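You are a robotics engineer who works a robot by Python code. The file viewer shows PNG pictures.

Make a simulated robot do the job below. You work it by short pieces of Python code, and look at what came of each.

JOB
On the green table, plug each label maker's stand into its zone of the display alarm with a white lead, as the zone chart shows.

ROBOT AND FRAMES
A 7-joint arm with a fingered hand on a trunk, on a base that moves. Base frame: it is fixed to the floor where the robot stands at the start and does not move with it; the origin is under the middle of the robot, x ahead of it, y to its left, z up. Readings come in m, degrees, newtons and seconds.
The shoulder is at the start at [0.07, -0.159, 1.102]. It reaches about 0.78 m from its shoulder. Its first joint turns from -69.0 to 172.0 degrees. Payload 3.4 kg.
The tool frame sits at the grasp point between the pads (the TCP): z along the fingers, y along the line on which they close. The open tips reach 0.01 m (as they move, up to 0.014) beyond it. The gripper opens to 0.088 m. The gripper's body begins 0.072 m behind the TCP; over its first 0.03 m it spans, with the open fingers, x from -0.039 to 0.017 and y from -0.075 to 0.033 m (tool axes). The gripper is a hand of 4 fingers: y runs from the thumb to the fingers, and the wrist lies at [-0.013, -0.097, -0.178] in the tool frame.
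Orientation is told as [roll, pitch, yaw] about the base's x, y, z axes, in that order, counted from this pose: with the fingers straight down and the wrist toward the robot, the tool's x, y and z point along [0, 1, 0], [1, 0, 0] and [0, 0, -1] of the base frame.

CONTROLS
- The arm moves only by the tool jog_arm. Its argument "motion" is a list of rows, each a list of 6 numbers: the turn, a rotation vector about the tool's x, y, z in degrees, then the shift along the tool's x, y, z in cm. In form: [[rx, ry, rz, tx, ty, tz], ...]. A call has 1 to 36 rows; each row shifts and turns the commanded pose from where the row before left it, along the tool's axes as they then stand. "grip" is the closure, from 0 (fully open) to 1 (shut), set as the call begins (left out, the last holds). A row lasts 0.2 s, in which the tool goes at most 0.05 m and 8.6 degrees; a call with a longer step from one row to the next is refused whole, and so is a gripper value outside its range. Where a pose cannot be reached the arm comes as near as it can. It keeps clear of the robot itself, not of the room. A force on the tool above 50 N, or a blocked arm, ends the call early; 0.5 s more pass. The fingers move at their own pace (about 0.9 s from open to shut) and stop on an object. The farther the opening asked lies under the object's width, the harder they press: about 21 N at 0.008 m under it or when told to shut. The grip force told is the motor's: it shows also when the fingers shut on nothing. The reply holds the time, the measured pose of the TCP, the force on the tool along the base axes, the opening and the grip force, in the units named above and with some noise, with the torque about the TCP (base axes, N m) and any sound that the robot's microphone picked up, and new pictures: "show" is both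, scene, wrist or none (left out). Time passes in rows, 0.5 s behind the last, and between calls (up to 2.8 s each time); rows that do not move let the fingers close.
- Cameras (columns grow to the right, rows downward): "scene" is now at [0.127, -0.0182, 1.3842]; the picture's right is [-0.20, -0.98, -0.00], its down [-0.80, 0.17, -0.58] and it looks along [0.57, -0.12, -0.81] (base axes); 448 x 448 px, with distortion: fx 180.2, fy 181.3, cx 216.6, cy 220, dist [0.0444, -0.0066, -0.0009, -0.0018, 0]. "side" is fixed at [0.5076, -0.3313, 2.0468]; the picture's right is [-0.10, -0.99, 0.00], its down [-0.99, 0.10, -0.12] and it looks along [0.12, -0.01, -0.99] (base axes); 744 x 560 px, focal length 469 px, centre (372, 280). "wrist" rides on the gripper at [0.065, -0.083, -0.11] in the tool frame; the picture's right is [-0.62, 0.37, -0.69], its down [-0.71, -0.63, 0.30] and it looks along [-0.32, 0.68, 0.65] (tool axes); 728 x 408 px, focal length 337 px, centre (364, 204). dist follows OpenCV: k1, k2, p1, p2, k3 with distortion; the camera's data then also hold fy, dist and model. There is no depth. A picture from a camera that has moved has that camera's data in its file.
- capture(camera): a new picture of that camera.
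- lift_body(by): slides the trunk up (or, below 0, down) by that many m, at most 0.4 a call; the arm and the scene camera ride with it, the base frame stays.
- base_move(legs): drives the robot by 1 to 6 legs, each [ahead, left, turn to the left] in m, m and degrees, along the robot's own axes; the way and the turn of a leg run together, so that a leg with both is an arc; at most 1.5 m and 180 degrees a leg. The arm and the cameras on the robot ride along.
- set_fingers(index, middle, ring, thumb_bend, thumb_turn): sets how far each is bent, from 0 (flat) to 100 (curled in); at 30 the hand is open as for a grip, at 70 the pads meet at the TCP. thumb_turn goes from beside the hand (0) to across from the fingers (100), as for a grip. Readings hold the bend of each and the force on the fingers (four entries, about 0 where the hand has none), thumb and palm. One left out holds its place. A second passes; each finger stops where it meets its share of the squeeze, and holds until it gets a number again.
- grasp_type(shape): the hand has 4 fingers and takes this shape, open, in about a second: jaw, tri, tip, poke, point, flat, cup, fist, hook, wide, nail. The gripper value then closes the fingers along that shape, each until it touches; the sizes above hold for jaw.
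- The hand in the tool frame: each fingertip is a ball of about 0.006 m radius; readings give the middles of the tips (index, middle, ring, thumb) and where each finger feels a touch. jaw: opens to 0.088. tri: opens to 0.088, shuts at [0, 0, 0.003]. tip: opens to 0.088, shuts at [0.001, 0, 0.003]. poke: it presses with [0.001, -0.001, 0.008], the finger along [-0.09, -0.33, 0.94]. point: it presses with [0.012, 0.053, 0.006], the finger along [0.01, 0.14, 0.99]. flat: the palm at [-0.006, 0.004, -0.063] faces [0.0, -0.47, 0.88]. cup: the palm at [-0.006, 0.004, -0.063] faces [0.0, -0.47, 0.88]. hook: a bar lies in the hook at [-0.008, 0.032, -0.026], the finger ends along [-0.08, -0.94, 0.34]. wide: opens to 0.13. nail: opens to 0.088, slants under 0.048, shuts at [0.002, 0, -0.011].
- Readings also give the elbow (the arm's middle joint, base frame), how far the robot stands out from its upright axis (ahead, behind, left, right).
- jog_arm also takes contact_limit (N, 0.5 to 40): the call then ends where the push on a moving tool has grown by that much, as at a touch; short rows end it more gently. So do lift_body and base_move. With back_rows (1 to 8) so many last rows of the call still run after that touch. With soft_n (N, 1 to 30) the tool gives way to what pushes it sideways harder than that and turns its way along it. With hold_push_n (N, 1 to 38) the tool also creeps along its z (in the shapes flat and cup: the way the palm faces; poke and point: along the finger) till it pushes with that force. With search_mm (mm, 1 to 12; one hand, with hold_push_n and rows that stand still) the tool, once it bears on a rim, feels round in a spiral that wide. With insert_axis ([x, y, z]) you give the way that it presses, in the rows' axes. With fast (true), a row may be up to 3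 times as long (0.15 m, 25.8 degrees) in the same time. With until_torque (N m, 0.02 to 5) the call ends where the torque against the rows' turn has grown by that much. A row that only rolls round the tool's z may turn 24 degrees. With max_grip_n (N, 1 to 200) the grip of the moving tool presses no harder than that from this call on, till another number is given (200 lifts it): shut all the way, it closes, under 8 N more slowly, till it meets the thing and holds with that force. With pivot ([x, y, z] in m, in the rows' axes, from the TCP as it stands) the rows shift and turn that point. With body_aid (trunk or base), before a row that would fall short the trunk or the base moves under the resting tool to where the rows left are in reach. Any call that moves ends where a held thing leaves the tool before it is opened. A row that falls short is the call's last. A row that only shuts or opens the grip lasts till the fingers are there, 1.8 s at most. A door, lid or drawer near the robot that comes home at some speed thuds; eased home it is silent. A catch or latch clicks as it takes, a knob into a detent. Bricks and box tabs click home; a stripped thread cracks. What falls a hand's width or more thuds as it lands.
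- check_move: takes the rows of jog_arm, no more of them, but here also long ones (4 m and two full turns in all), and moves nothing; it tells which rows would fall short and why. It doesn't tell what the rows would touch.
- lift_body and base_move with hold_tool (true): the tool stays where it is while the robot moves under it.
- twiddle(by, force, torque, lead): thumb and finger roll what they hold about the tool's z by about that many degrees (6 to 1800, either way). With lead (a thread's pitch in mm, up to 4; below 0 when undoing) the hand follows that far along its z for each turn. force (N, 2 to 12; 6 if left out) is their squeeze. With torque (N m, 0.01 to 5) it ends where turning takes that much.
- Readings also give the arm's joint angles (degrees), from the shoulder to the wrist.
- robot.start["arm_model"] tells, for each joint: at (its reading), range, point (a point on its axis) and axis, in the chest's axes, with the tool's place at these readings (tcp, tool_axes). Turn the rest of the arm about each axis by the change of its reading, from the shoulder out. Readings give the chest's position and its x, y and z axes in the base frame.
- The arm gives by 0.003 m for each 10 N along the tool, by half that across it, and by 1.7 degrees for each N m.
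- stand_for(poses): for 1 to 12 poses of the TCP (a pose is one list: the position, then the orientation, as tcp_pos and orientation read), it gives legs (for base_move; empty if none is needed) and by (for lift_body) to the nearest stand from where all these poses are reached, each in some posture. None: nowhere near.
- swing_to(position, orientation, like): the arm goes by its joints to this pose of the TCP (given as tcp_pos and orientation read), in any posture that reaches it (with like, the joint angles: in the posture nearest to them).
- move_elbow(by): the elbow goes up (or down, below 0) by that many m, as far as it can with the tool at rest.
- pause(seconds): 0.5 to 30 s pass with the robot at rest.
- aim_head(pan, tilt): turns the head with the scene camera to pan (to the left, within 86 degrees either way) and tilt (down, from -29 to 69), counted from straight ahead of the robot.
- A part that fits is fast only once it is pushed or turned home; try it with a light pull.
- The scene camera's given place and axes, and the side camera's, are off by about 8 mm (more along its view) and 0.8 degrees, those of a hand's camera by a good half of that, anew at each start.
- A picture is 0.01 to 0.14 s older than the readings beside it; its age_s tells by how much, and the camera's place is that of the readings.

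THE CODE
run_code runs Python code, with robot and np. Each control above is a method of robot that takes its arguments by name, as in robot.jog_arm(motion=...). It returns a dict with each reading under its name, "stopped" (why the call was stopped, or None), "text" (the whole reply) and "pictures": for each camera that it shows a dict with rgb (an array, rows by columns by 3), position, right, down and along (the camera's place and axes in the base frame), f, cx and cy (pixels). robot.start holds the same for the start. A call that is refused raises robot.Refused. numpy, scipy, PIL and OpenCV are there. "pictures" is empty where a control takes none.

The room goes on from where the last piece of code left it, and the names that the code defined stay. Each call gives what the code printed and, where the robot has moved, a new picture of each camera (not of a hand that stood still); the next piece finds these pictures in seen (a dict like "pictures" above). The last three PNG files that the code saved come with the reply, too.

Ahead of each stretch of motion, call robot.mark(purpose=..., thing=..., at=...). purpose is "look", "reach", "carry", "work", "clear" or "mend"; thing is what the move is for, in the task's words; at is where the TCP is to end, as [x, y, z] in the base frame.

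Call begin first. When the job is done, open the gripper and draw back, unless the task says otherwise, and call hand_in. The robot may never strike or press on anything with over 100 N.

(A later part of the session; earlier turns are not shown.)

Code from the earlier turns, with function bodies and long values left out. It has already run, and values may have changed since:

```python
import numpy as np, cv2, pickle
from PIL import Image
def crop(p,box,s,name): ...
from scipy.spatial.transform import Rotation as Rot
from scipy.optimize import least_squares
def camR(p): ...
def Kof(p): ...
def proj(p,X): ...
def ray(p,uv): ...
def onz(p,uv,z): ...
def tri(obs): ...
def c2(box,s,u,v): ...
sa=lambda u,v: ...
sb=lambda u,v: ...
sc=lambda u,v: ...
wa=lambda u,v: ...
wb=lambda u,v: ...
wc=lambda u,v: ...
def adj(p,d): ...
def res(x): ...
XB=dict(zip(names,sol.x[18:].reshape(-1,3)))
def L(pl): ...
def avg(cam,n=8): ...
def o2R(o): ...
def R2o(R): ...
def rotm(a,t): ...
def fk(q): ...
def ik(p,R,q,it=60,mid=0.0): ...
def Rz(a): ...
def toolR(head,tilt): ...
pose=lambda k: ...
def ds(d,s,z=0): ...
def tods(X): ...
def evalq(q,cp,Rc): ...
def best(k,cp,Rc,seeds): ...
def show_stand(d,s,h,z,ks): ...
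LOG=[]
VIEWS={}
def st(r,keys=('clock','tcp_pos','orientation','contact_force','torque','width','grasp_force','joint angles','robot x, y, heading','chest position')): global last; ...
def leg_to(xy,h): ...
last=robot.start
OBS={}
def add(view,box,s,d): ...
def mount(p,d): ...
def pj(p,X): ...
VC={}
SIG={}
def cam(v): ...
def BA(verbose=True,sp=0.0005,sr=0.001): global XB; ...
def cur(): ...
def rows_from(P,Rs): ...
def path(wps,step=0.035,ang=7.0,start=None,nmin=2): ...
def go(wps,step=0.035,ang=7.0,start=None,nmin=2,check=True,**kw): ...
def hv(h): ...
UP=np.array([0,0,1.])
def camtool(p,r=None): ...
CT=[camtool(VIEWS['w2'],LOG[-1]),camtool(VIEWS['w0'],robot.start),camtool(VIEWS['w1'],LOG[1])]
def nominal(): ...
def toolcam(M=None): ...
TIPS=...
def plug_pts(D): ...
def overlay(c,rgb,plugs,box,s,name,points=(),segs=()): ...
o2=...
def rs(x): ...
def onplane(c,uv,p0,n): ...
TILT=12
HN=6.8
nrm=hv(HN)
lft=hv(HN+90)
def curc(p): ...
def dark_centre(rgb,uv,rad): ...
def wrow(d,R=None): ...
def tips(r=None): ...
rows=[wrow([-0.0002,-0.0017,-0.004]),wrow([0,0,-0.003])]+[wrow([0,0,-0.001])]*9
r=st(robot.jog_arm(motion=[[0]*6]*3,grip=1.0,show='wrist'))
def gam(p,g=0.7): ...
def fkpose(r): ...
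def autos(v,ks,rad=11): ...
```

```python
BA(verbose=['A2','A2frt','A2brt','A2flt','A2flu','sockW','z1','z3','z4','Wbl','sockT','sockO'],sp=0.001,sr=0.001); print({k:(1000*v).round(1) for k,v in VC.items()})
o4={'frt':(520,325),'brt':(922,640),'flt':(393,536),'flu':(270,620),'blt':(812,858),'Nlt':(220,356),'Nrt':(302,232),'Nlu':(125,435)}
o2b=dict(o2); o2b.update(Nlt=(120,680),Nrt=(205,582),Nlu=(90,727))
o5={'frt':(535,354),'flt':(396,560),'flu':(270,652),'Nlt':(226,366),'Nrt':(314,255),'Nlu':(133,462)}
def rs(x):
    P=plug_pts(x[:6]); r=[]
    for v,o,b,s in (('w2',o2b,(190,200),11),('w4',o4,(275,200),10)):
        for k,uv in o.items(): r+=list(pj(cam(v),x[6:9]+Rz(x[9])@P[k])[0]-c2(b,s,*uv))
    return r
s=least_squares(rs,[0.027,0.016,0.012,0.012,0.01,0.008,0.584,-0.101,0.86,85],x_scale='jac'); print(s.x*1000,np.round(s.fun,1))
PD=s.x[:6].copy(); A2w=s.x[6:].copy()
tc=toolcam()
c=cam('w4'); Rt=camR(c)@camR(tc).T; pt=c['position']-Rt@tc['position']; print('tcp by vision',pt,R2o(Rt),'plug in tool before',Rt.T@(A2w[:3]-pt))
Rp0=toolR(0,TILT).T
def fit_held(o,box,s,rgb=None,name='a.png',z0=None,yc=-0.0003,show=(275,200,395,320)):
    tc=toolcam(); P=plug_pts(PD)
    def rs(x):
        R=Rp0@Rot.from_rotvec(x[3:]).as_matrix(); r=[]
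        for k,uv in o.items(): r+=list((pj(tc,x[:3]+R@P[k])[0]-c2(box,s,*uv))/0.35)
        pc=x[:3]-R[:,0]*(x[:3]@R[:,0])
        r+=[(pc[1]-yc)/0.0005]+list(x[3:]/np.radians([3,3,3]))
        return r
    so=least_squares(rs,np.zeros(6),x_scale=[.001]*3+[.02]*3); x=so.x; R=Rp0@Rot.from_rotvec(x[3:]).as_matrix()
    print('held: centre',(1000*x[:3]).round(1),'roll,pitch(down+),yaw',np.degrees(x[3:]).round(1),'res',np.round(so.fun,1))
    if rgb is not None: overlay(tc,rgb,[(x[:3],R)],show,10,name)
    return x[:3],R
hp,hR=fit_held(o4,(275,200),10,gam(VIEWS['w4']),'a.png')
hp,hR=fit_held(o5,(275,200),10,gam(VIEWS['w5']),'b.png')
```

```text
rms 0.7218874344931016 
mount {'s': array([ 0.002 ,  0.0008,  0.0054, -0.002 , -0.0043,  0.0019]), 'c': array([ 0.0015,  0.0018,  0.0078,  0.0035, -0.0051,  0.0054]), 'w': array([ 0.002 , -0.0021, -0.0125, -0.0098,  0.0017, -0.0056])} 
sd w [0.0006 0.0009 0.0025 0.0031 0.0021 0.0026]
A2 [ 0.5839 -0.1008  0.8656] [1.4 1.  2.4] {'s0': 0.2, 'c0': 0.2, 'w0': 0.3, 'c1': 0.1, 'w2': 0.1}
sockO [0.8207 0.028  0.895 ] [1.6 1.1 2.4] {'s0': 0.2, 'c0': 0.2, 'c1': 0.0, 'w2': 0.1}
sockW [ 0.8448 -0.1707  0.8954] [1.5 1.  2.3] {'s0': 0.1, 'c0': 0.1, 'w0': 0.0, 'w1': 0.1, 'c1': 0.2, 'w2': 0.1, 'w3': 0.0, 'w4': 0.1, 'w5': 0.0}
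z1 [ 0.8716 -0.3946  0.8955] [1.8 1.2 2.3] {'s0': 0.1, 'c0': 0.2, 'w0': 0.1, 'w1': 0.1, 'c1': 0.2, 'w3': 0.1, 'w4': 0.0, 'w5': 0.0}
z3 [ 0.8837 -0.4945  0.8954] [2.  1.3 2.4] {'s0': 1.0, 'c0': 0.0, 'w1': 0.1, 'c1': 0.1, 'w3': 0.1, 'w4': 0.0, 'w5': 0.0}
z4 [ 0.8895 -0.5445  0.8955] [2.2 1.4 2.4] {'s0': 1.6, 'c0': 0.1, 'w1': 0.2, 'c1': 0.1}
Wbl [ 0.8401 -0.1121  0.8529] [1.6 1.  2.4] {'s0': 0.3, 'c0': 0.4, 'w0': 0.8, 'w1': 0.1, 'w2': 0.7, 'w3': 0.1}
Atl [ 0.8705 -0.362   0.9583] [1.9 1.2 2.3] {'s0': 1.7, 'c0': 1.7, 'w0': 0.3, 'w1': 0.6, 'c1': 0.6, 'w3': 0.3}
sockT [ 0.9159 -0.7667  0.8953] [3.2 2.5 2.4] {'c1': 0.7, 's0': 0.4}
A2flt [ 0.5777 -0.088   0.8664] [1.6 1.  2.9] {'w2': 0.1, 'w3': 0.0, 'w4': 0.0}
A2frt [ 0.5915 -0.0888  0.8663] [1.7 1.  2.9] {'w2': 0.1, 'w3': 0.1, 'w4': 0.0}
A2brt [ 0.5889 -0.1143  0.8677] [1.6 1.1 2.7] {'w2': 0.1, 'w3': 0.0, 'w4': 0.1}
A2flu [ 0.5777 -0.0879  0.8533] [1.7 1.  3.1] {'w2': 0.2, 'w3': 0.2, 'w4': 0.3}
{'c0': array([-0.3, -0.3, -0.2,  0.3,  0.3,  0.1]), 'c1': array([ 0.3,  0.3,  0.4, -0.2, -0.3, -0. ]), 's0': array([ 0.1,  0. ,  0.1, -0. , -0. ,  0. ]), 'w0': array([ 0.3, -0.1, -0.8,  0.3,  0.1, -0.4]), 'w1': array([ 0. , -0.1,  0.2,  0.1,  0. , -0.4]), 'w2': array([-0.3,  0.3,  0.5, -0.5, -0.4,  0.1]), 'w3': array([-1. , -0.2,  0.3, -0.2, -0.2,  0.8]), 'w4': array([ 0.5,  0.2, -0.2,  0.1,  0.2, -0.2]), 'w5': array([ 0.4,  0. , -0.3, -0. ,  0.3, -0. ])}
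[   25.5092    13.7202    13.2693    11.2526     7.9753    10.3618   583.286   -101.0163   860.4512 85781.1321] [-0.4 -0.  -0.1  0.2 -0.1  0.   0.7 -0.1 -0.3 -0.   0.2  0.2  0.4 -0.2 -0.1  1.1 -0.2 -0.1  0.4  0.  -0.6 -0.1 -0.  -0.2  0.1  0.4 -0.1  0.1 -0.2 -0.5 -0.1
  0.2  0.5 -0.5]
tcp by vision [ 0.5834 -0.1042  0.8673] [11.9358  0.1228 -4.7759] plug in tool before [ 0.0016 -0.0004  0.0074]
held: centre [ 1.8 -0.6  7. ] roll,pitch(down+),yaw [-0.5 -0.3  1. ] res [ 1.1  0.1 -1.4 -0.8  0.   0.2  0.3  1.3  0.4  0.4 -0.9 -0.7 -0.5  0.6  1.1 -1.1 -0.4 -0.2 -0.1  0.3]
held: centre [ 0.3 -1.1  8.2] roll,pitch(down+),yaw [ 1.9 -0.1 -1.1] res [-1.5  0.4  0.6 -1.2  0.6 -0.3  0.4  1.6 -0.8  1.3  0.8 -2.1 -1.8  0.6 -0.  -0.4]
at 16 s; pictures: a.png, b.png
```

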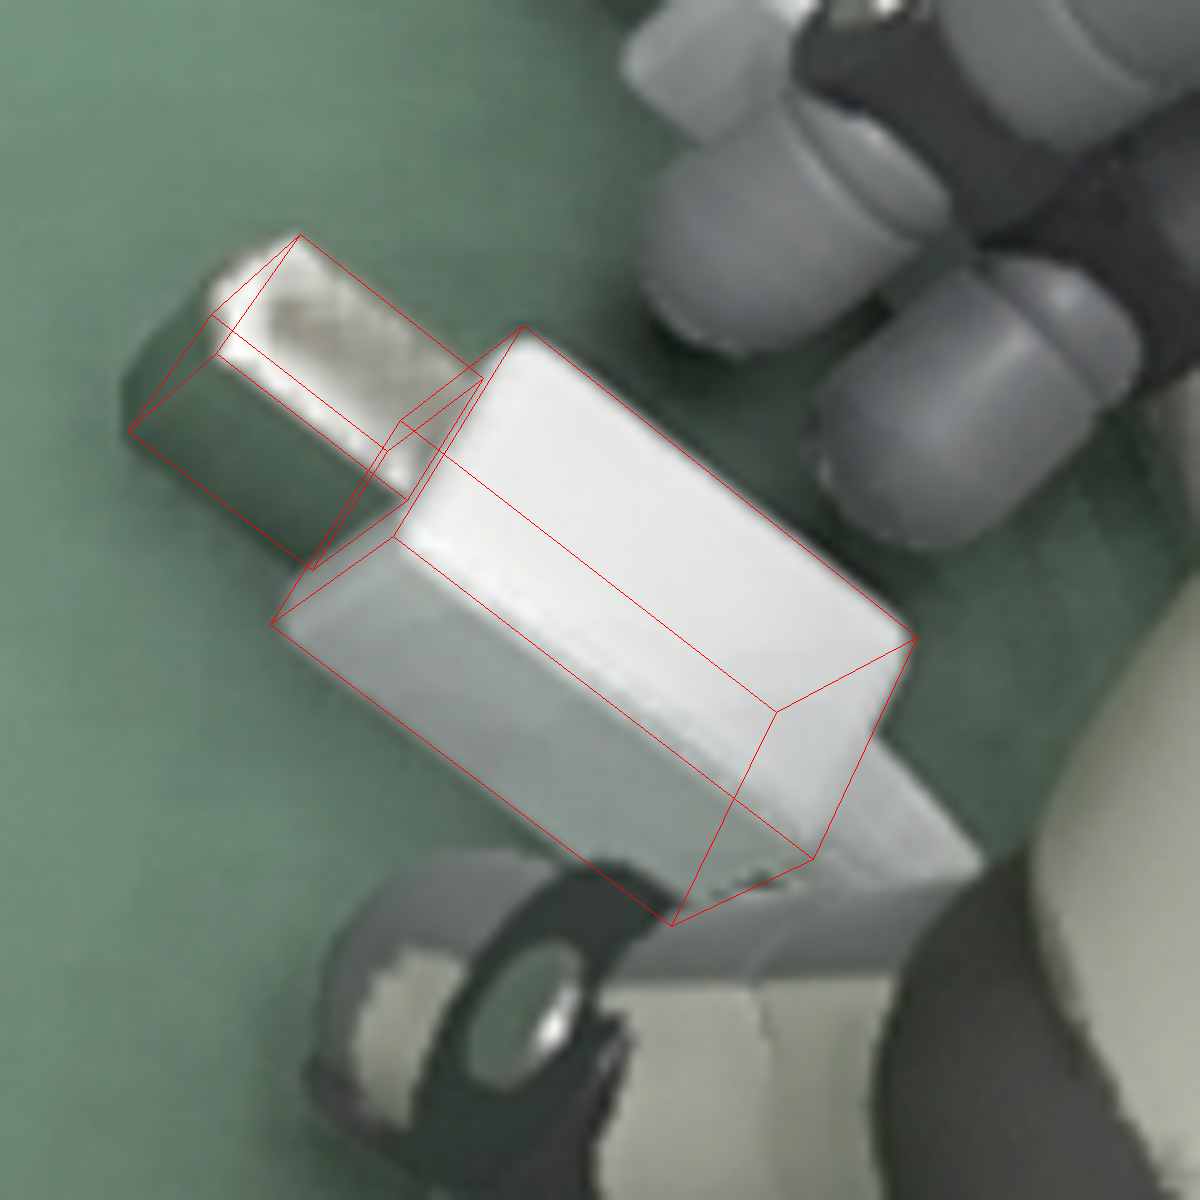

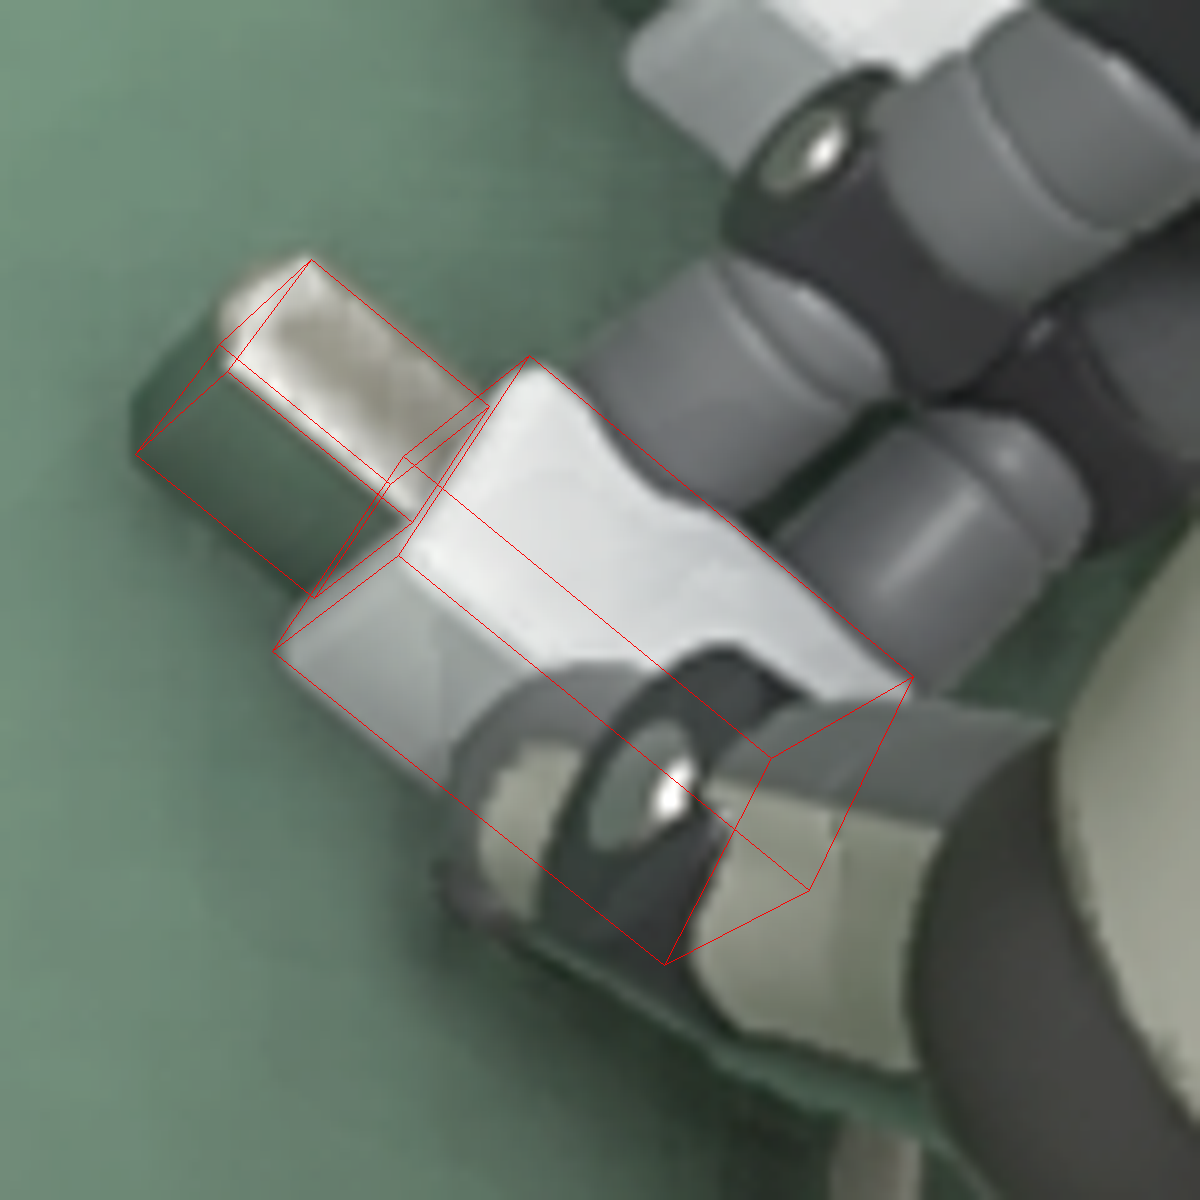

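```python
def rectify(c,rgb,p0,e1,e2,w,h,res=0.0001):
    a,b=np.meshgrid(np.arange(-w,w,res),np.arange(-h,h,res))
    X=p0+a[...,None]*e1+b[...,None]*e2; uv=pj(c,X.reshape(-1,3)).reshape(*a.shape,2).astype(np.float32)
    return cv2.remap(rgb,uv[...,0],uv[...,1],cv2.INTER_CUBIC)
ims=[]
for v,k in (('w2','sockW'),('w3','sockW'),('w5','sockW'),('w5','z1'),('w1','z3')):
    im=rectify(cam(v),VIEWS[v]['rgb'],XB[k],-lft,-UP,0.012,0.012); ims.append(im)
    gq=im.astype(float).mean(2); out=[]
    for prof in (gq[105:135].mean(0),gq[:,95:145].mean(1)):
        th=(prof.min()+np.median(np.r_[prof[20:35],prof[-35:-20]]))/2; out.append((prof[20:-20]<th).sum()/10)
    print(v,k,out)
Image.fromarray(np.hstack(ims)).save('a.png')
# view across the plug's axis
c=cam('w4'); ax=hv(A2w[3]); vdir=A2w[:3]-c['position']; vdir-=ax*(vdir@ax); vdir/=np.linalg.norm(vdir); e2=np.cross(ax,vdir); print('elev',np.degrees(np.arcsin(-vdir[2])),e2)
im=rectify(c,gam(VIEWS['w4']),A2w[:3],ax,-e2*np.sign(e2[2]),0.03,0.013,0.00005); Image.fromarray(im).save('b.png')
out=[]
for v,p,h in (('w2',A2w[:3],A2w[3]),('w0',A2w[:3],A2w[3]),('w0',np.r_[XB['C2'][:2],A2w[2]],-83.4),('s0',np.r_[XB['C2'][:2],A2w[2]],-83.4),('c0',A2w[:3],A2w[3])):
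    c=cam(v); ax=hv(h); vdir=p-c['position']; vdir-=ax*(vdir@ax); vdir/=np.linalg.norm(vdir); e2=np.cross(ax,vdir); print(v,'elev',np.degrees(np.arcsin(-vdir[2])))
    out.append(rectify(c,gam(VIEWS[v]),p,ax,-e2*np.sign(e2[2]),0.03,0.013,0.0001))
Image.fromarray(np.vstack(out)).save('c.png')
```

```text
w2 sockW [np.float64(12.8), np.float64(8.7)]
w3 sockW [np.float64(12.7), np.float64(8.8)]
w5 sockW [np.float64(12.7), np.float64(8.8)]
w5 z1 [np.float64(12.6), np.float64(9.0)]
w1 z3 [np.float64(12.9), np.float64(7.8)]
elev 57.62296380109697 [-0.8423  0.0621 -0.5355]
w2 elev 68.91264743686904
w0 elev 54.4498148087976
w0 elev 68.2373355607068
s0 elev 87.44373159784479
c0 elev 48.43670234857061
at 16 s; pictures: a.png, b.png, c.png
```

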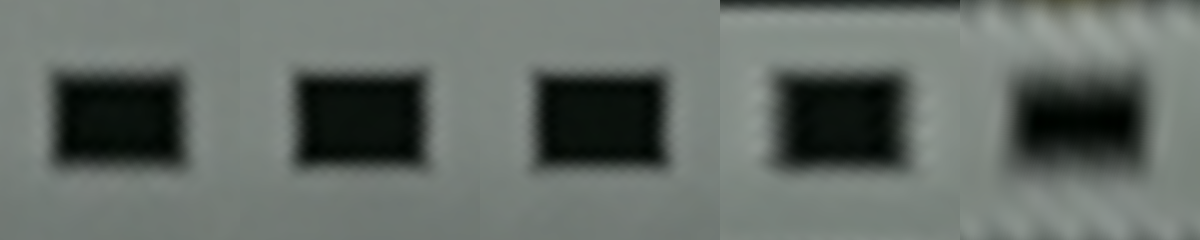

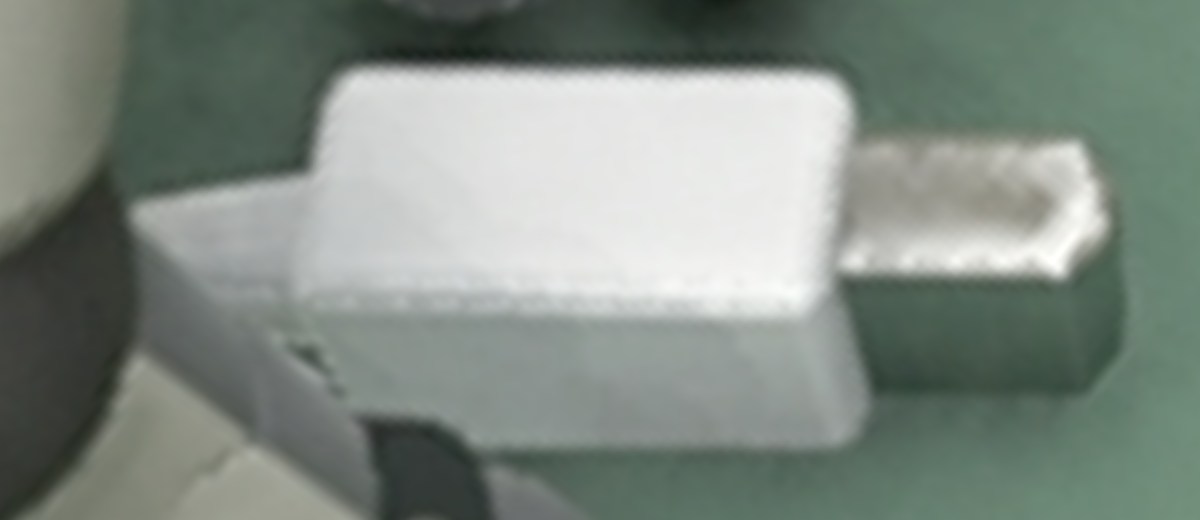

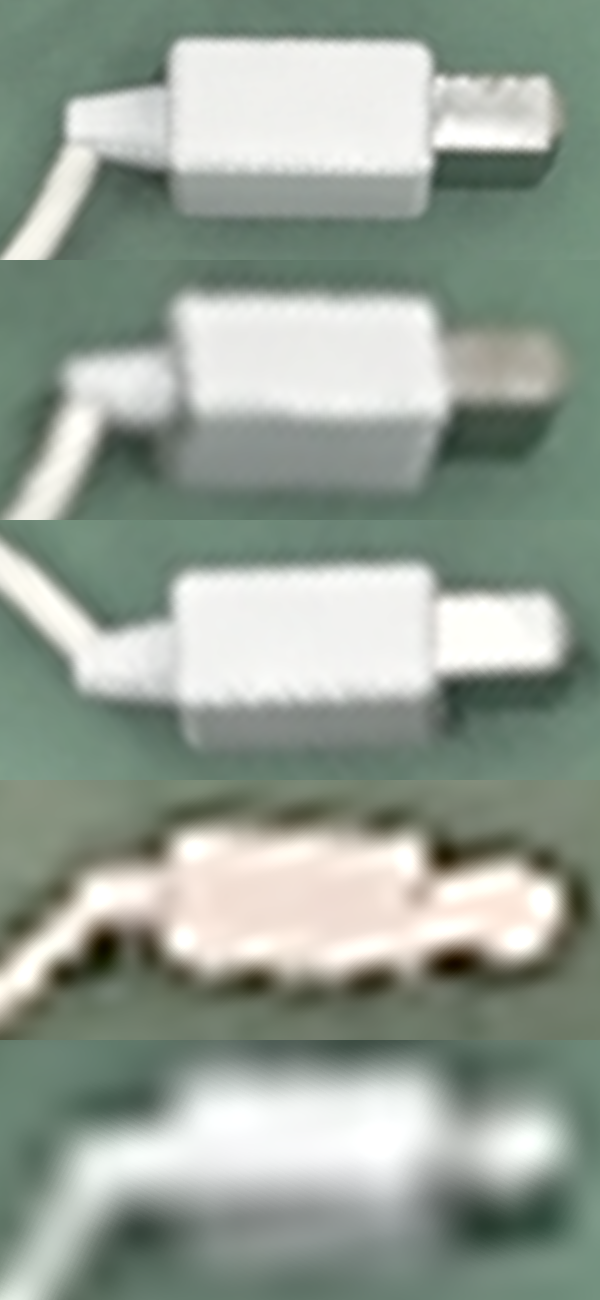

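```python
NOSE=PD[0]/2+PD[3]+0.0017
def tcp_for(sock,off,hp,hR,roll=0,dz=0,dl=0,head=None):
    Rp=Rz(HN if head is None else head)@Rot.from_euler('x',roll,degrees=True).as_matrix()
    Rt=Rp@hR.T; pc=sock-(off+NOSE)*nrm+dz*UP+dl*lft
    return pc-Rt@hp,Rt
hp=np.array([0.0005,-0.0008,0.0078]); hR=Rp0@Rot.from_euler('z',-1.5,degrees=True).as_matrix()
pf,Rf=tcp_for(XB['z1'],0.0,hp,hR); print(pf,R2o(Rf))
p0,R0=cur()
p1,R1=tcp_for(XB['z1'],0.075,hp,hR,dz=0.008)
robot.mark(purpose='carry',thing='white lead plug to zone 1 of the display alarm',at=pf.tolist())
r=go([(p0+0.03*UP,R0),(p0+[0.035,-0.06,0.065],toolR(65,TILT)),(p1-0.05*nrm+0.04*lft+0.02*UP,toolR(18,TILT)),(p1,R1)],step=0.028,ang=6,show='wrist'); tips()
```

```text
[ 0.8441 -0.3987  0.903 ] [ 12.    0.  -81.7]
stopped: None | clock=20.4 tcp_pos=[0.7695, -0.4086, 0.911] orientation=[11.7, 0.1, -81.6] contact_force=[-0.1, -0.1, -0.2] torque=[0.0, 0.0, -0.03] width=0.007 grasp_force=20.9 joint angles=[109.2, 34.9, 48.1, 95.5, 89.5, 94.6, -2.5] robot x, y, heading=[0.244, -0.52, 37.9] chest position=[0.2467, -0.5202, 1.166]
   extra {'touch': [[0.0083, 0.0059, 0.0034], [-0.0042, 0.0054, 0.0029], None, [0.0029, -0.008, 0.0019]], "joints allow a turn about the tool's z of": [190.0, -340.0]}
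   rows 18 err mm [-0.1 -1.  -0. ] deg [0.06 0.31 0.1 ]
   tips [[0.0078, 0.0089, 0.003], [-0.0039, 0.0092, 0.0025], [-0.0215, -0.0027, -0.0551], [0.003, -0.0123, 0.0017]] ff [10.4, 10.5, 0.0, 0.0, 20.7, 0.0] bend [66.0, 68.0, 100.0, 65.0, 100.0]
at 20 s; pictures: scene, wrist, side
```

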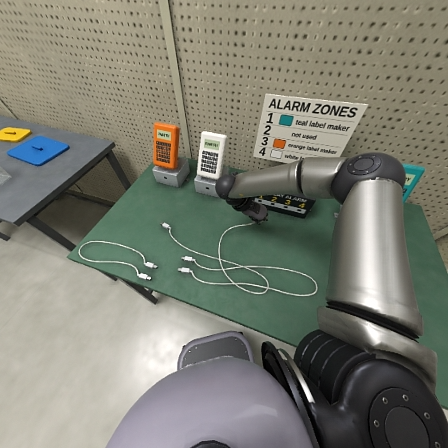

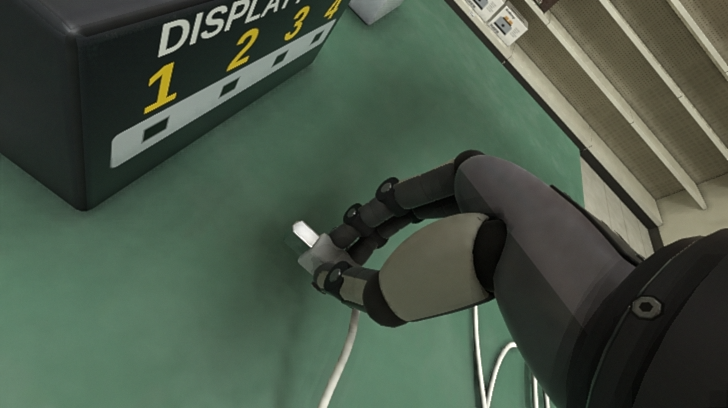

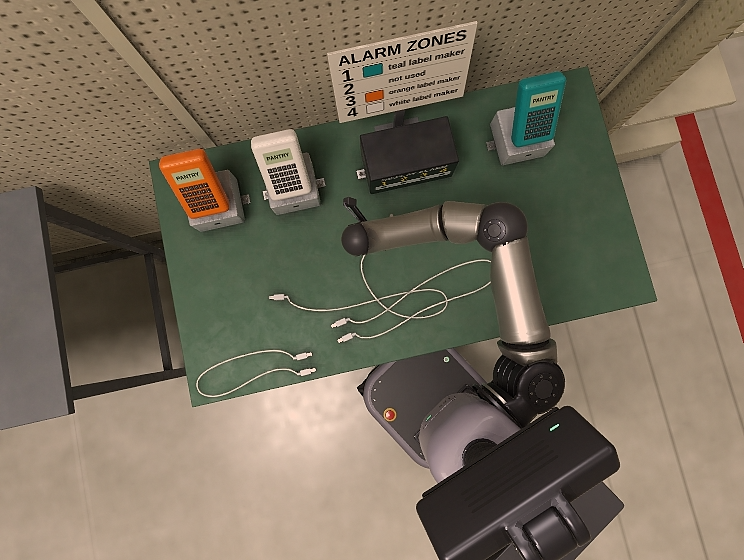

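```python
VIEWS['w6'],_=avg('wrist',6); CT.append(camtool(VIEWS['w6'],LOG[-1]))
crop(gam(VIEWS['w6'],0.55),(275,200,395,320),10,'a.png')
overlay(cam('w6'),gam(VIEWS['w6']),[],(60,0,380,230),4.5,'b.png',points=[XB[k] for k in ['z1','z2','z3','z4','Abl','Atl','Abr']])
Image.fromarray(rectify(cam('w6'),gam(VIEWS['w6']),XB['z1'],-lft,-UP,0.016,0.012,0.00003)).save('c.png')
```

```text
at 20 s; pictures: a.png, b.png, c.png
```

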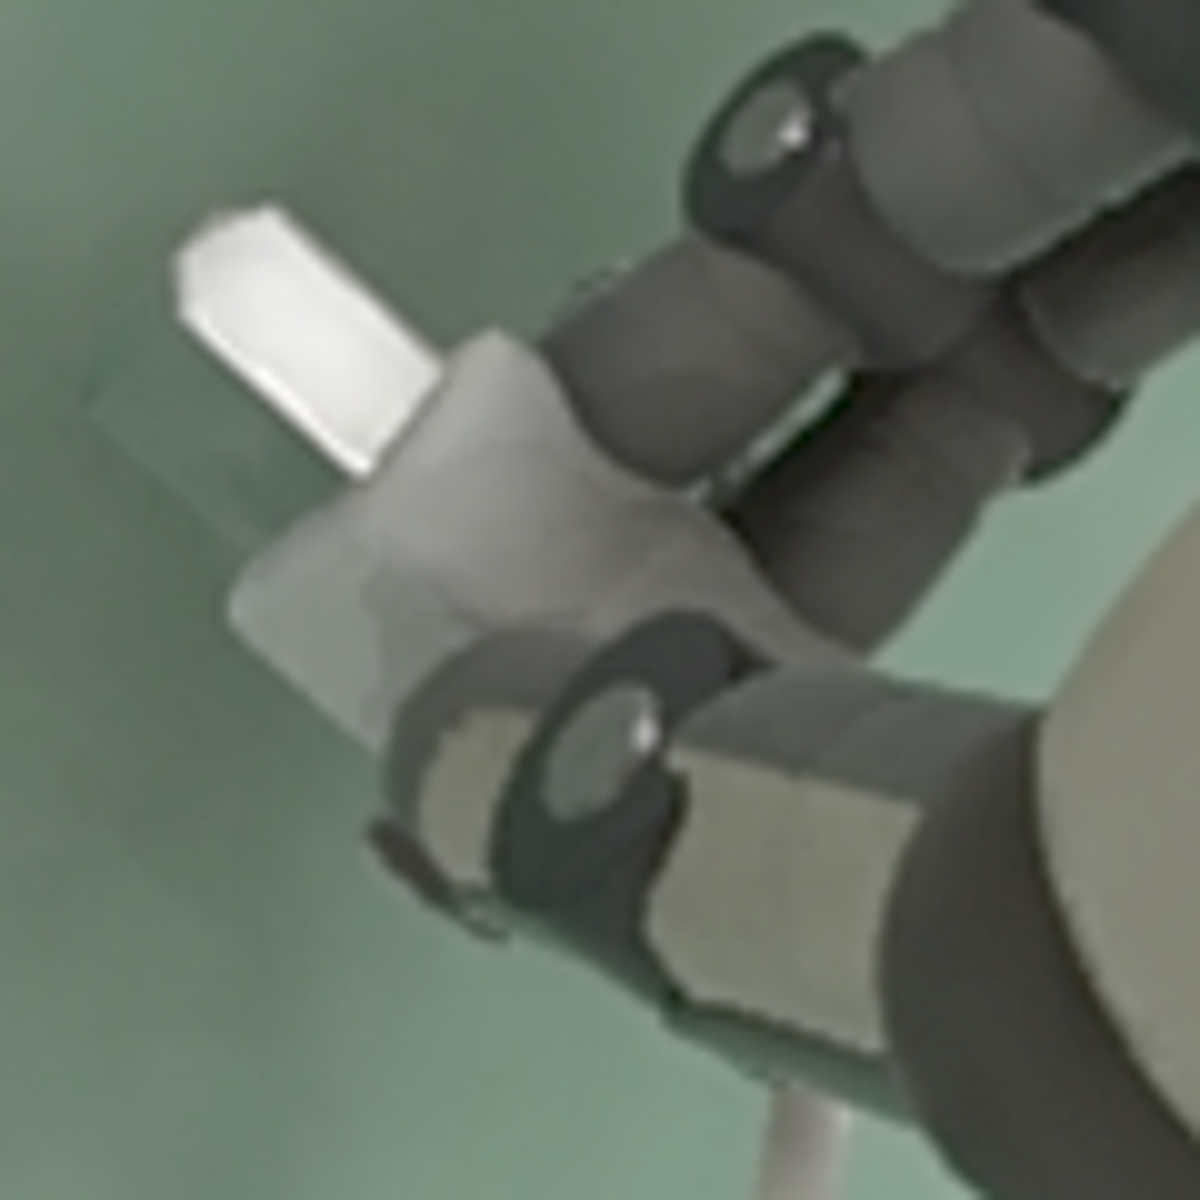

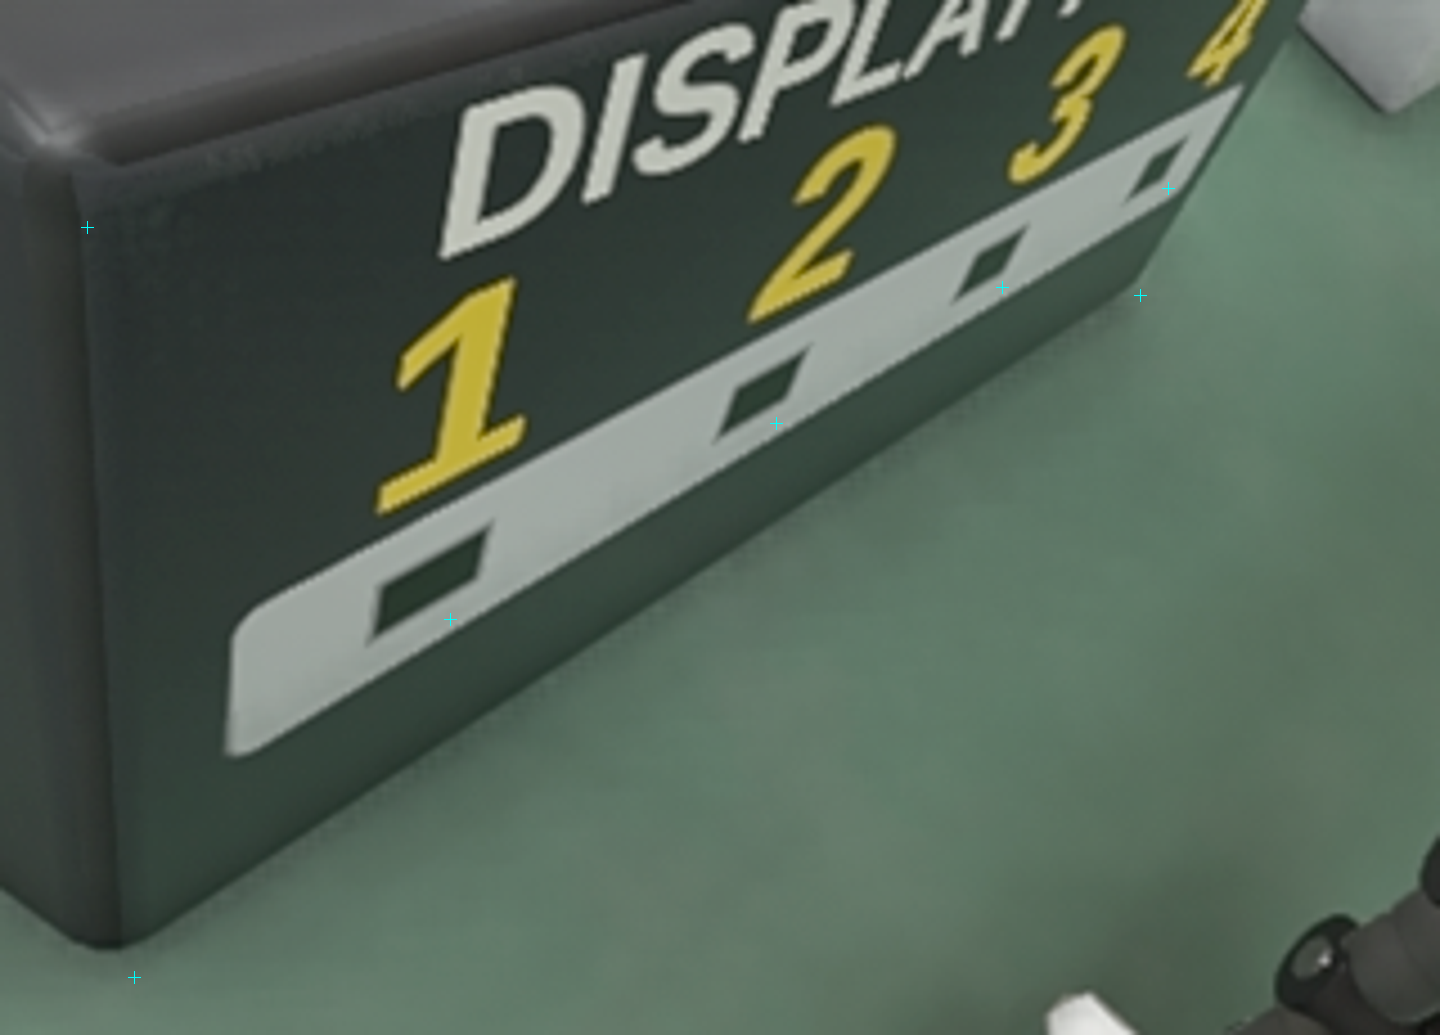

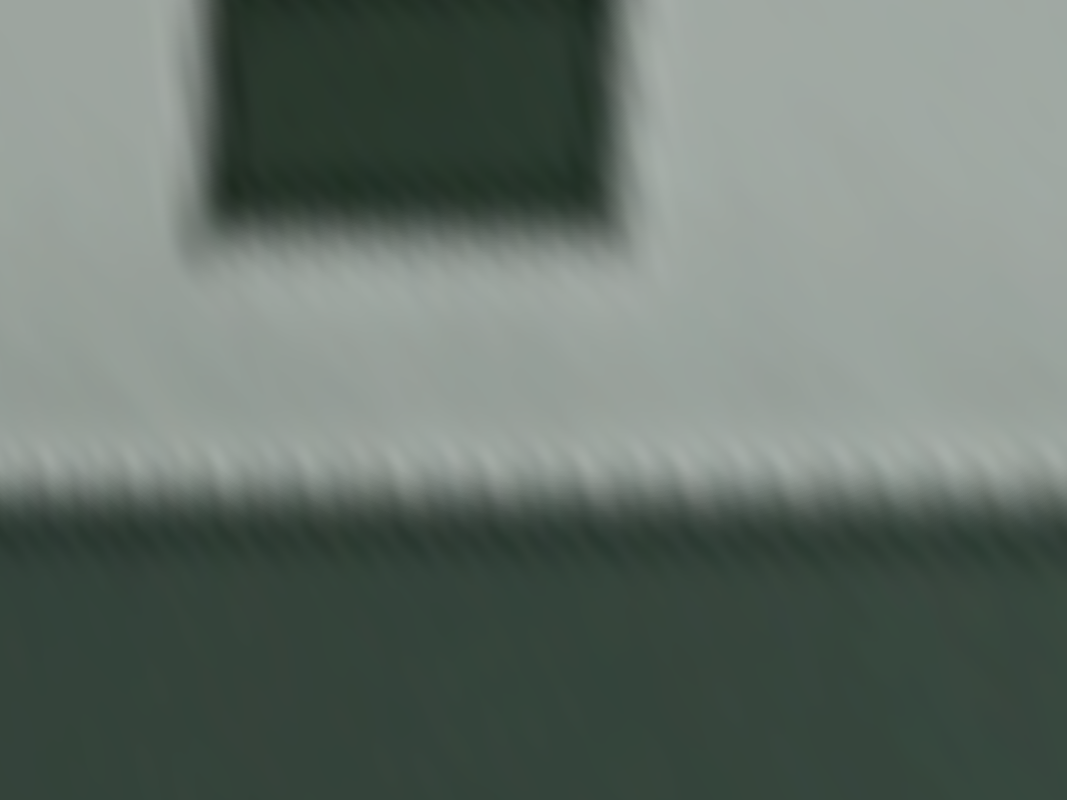

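```python
add('w6',(60,0),4.5,dict(z1=(432,583),z2=(764,393),z3=(991,263),z4=(1158,169)))
for k,rad in (('z1',18),('z2',14),('z3',12),('z4',10)):
    n=dark_centre(VIEWS['w6']['rgb'],OBS[k]['w6'],rad); print(k,None if n is None else n-OBS[k]['w6'])
for k in ['Atl','Atr','Atbl','Atbr','Abl','Abr','Wbl','Wbr','x1','x2','x3']: SIG[k]=1.0
BA(verbose=['A2','A2frt','A2flu','sockW','z1','z2','z3','z4','Wbl','sockT','sockO'],sp=0.001,sr=0.001); print({k:(1000*v).round(1) for k,v in VC.items()})
print([pj(toolcam(),t)[0]-uv for t,uv in TIPS])
o6={'frt':(490,315),'flu':(217,608),'Nlt':(182,318),'Nrt':(274,203),'Nlu':(90,410),'flt':(345,520)}
hp,hR=fit_held(o6,(275,200),10,gam(VIEWS['w6'],0.55),'a.png',yc=-0.001)
```

```text
z1 [-0.6673 -0.0397]
z2 [-0.5733  0.1523]
z3 [-0.2049  0.1419]
z4 [-0.1959 -0.091 ]
rms 0.5481585443906268 
mount {'s': array([ 0.0006, -0.0011,  0.0059, -0.0024, -0.0026, -0.0013]), 'c': array([ 0.0024,  0.0015,  0.0084,  0.0032, -0.005 ,  0.0025]), 'w': array([ 0.0018, -0.001 , -0.011 , -0.0072,  0.0026, -0.0072])} 
sd w [0.0006 0.0006 0.0014 0.0025 0.0019 0.002 ]
A2 [ 0.5846 -0.1017  0.8646] [1.  0.9 1.8] {'s0': 0.2, 'c0': 0.2, 'w0': 0.3, 'c1': 0.1, 'w2': 0.1}
sockO [0.821  0.0277 0.8941] [1.4 1.1 1.7] {'s0': 0.2, 'c0': 0.2, 'c1': 0.0, 'w2': 0.1}
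sockW [ 0.8461 -0.1709  0.8944] [1.1 1.  1.6] {'s0': 0.2, 'c0': 0.1, 'w0': 0.1, 'w1': 0.1, 'c1': 0.2, 'w2': 0.2, 'w3': 0.0, 'w4': 0.0, 'w5': 0.0}
z1 [ 0.8734 -0.395   0.8948] [1.  1.1 1.6] {'s0': 0.2, 'c0': 0.2, 'w0': 0.0, 'w1': 0.1, 'c1': 0.3, 'w3': 0.0, 'w4': 0.1, 'w5': 0.1, 'w6': 0.0}
z2 [ 0.8795 -0.4451  0.8948] [1.1 1.1 1.7] {'s0': 0.3, 'c0': 0.1, 'w0': 0.1, 'w1': 0.1, 'c1': 0.1, 'w3': 0.1, 'w4': 0.1, 'w5': 0.0, 'w6': 0.1}
z3 [ 0.8857 -0.495   0.8948] [1.1 1.2 1.7] {'s0': 0.8, 'c0': 0.0, 'w1': 0.1, 'c1': 0.1, 'w3': 0.1, 'w4': 0.0, 'w5': 0.0, 'w6': 0.1}
z4 [ 0.8917 -0.545   0.8946] [1.2 1.3 1.7] {'s0': 1.4, 'c0': 0.0, 'w1': 0.2, 'c1': 0.2, 'w6': 0.1}
Wbl [ 0.8416 -0.1123  0.8516] [1.7 1.2 1.9] {'s0': 0.5, 'c0': 0.5, 'w0': 0.8, 'w1': 0.2, 'w2': 0.7, 'w3': 0.1}
Atl [ 0.872  -0.3622  0.9578] [1.6 1.4 1.7] {'s0': 1.8, 'c0': 1.7, 'w0': 0.3, 'w1': 0.7, 'c1': 0.6, 'w3': 0.6}
sockT [ 0.9192 -0.7672  0.8943] [2.1 2.6 1.8] {'c1': 1.0, 's0': 0.5}
A2frt [ 0.5925 -0.0896  0.8643] [1.4 0.9 2.4] {'w2': 0.1, 'w3': 0.1, 'w4': 0.0}
A2flu [ 0.5788 -0.0887  0.8512] [1.4 0.9 2.8] {'w2': 0.1, 'w3': 0.2, 'w4': 0.3}
{'c0': array([-0.1, -0.3, -0.1,  0.2,  0.1,  0. ]), 'c1': array([ 0.2,  0.3,  0.3, -0.1, -0.2,  0. ]), 's0': array([ 0. , -0. ,  0.1, -0. , -0. , -0. ]), 'w0': array([ 0.4,  0. , -0.5,  0.1,  0.2, -0.1]), 'w1': array([ 0.5,  0.4, -0. , -0.2,  0.2, -0.4]), 'w2': array([-0.2,  0.2,  0.5, -0.2, -0.6, -0.1]), 'w3': array([-1.1, -0.3,  0.4, -0.2, -0.1,  0.9]), 'w4': array([ 0.4,  0. , -0.1,  0.1,  0.1, -0.2]), 'w5': array([ 0.4, -0.1, -0.2,  0.1,  0.2, -0. ]), 'w6': array([ 0.1,  1.4, -0.3,  0. ,  0.1, -0.1])}
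[array([ 1.7437, -0.0869]), array([-0.5644, -1.6308]), array([-1.0597,  0.1483])]
held: centre [ 2.9 -1.3  8.8] roll,pitch(down+),yaw [ 0.9 -1.3 -2.1] res [ 0.2  0.3  0.8 -0.4 -0.3  1.1 -0.7  2.3 -0.6 -2.   0.8 -1.5 -1.   0.3 -0.4 -0.7]
at 20 s; pictures: a.png
```

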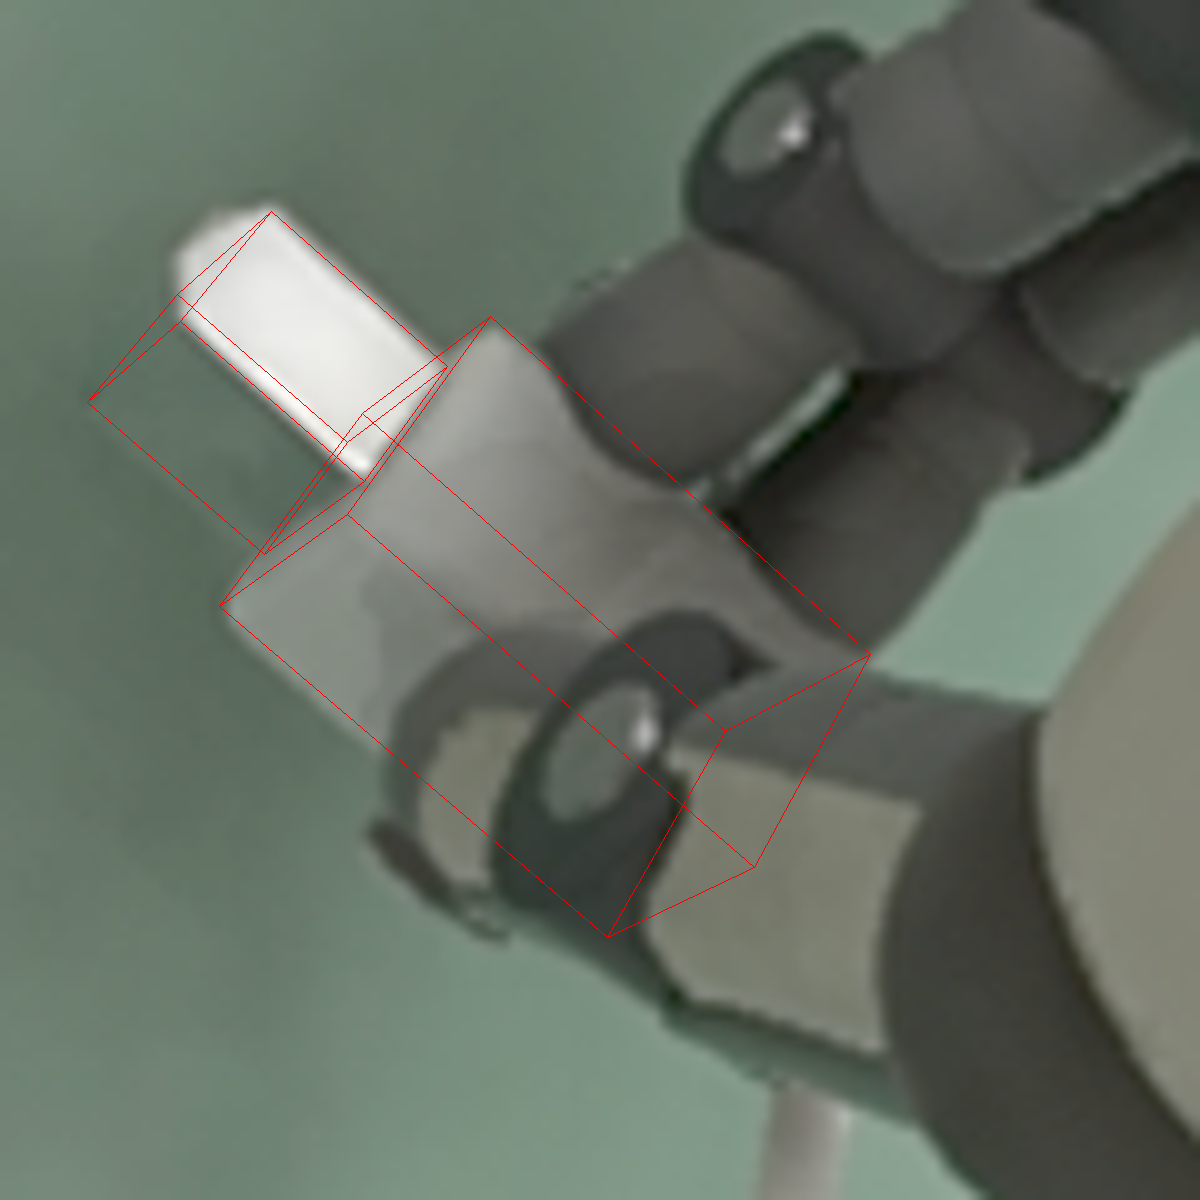

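```python
def vpose(v):
    c=cam(v); tc=toolcam(); R=camR(c)@camR(tc).T; return c['position']-R@tc['position'],R
HN=float(np.degrees(np.arctan2(*(XB['z4']-XB['z1'])[[1,0]]))+90); nrm=hv(HN); lft=hv(HN+90); print(HN)
def rel(sock,pose=None):
    p,R=pose or cur(); n=p+R@(hp+hR[:,0]*NOSE)-sock; return (1000*np.array([n@nrm,n@lft,n[2]])).round(1)
st0=vpose('w6'); print(st0[0],cur()[0],rel(XB['z1'],st0))
p1,R1=tcp_for(XB['z1'],0.007,hp,hR)
r=go([(p1-0.02*nrm,R1),(p1,R1)],step=0.02,start=st0,show='wrist'); tips(); print(rel(XB['z1']),rel(XB['z1'],curc(r['pictures']['wrist'])))
VIEWS['w7']=r['pictures']['wrist']; CT.append(camtool(VIEWS['w7'],LOG[-1]))
robot.mark(purpose='work',thing='white lead plug into zone 1 of the display alarm',at=tcp_for(XB['z1'],-0.012,hp,hR)[0].tolist())
r=st(robot.jog_arm(motion=[wrow(0.0015*nrm,R1)]*12,contact_limit=4,show='wrist')); tips(); print(rel(XB['z1']),rel(XB['z1'],curc(r['pictures']['wrist'])))
crop(gam(VIEWS['w7'],0.55),(200,130,400,320),6,'a.png');crop(gam(r['pictures']['wrist'],0.55),(200,130,400,320),6,'b.png')
```

```text
6.975074102434164
[ 0.7694 -0.409   0.9107] [ 0.7695 -0.4086  0.911 ] [-74.6  -0.1   8.3]
stopped: None | clock=22.1 tcp_pos=[0.8354, -0.3985, 0.9014] orientation=[11.1, -0.9, -81.0] contact_force=[0.6, -1.0, 0.6] torque=[-0.01, 0.04, 0.04] width=0.0063 grasp_force=20.8 joint angles=[104.1, 30.1, 47.6, 75.8, 88.9, 92.0, -16.7] robot x, y, heading=[0.244, -0.52, 37.9] chest position=[0.2468, -0.5201, 1.166]
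   extra {'touch': [[0.008, 0.006, 0.0033], [-0.0051, 0.0057, 0.0029], None, [0.0029, -0.0084, 0.0033]], "joints allow a turn about the tool's z of": [200.0, -300.0]}
   rows 6 err mm [-1.3  2.4 -1.5] deg [ 0.05 -0.44 -0.13]
   tips [[0.0078, 0.0091, 0.004], [-0.0039, 0.0092, 0.0025], [-0.0215, -0.0027, -0.0551], [0.0032, -0.0111, 0.003]] ff [8.6, 11.6, 0.1, 0.0, 20.3, 0.1] bend [66.0, 68.0, 100.0, 66.0, 100.0]
[-7.9  2.5 -1.2] [-7.2  1.2 -0.7]
stopped: stopped in row 9: the force on the tool changed by as much as was asked; the commanded pose now lies on the row's line, as far along as the tool got | clock=24.3 tcp_pos=[0.8451, -0.3987, 0.9033] orientation=[11.0, -0.9, -81.0] contact_force=[-2.1, -0.6, 0.4] torque=[0.0, 0.0, 0.02] width=0.0064 grasp_force=21.0 joint angles=[103.4, 29.3, 47.7, 72.7, 89.1, 91.8, -19.0] robot x, y, heading=[0.2439, -0.52, 37.9] chest position=[0.2462, -0.5203, 1.166]
   extra {'touch': [[0.0079, 0.006, 0.0038], [-0.0042, 0.006, 0.0029], None, [0.0016, -0.0077, 0.0026]], "joints allow a turn about the tool's z of": [200.0, -290.0], 'stopped in row 9': "the force on the tool changed by as much as was asked; the commanded pose now lies on the row's line, as far along as the tool got"}
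   tips [[0.0065, 0.0098, 0.0043], [-0.0049, 0.0098, 0.0021], [-0.0215, -0.0027, -0.0551], [0.0017, -0.0114, 0.0034]] ff [8.9, 13.1, 0.1, 0.0, 21.3, 0.1] bend [66.0, 68.0, 100.0, 66.0, 100.0]
[1.7 1.1 0.6] [3.  0.9 0.9]
at 24 s; pictures: scene, wrist, side, a.png, b.png
```

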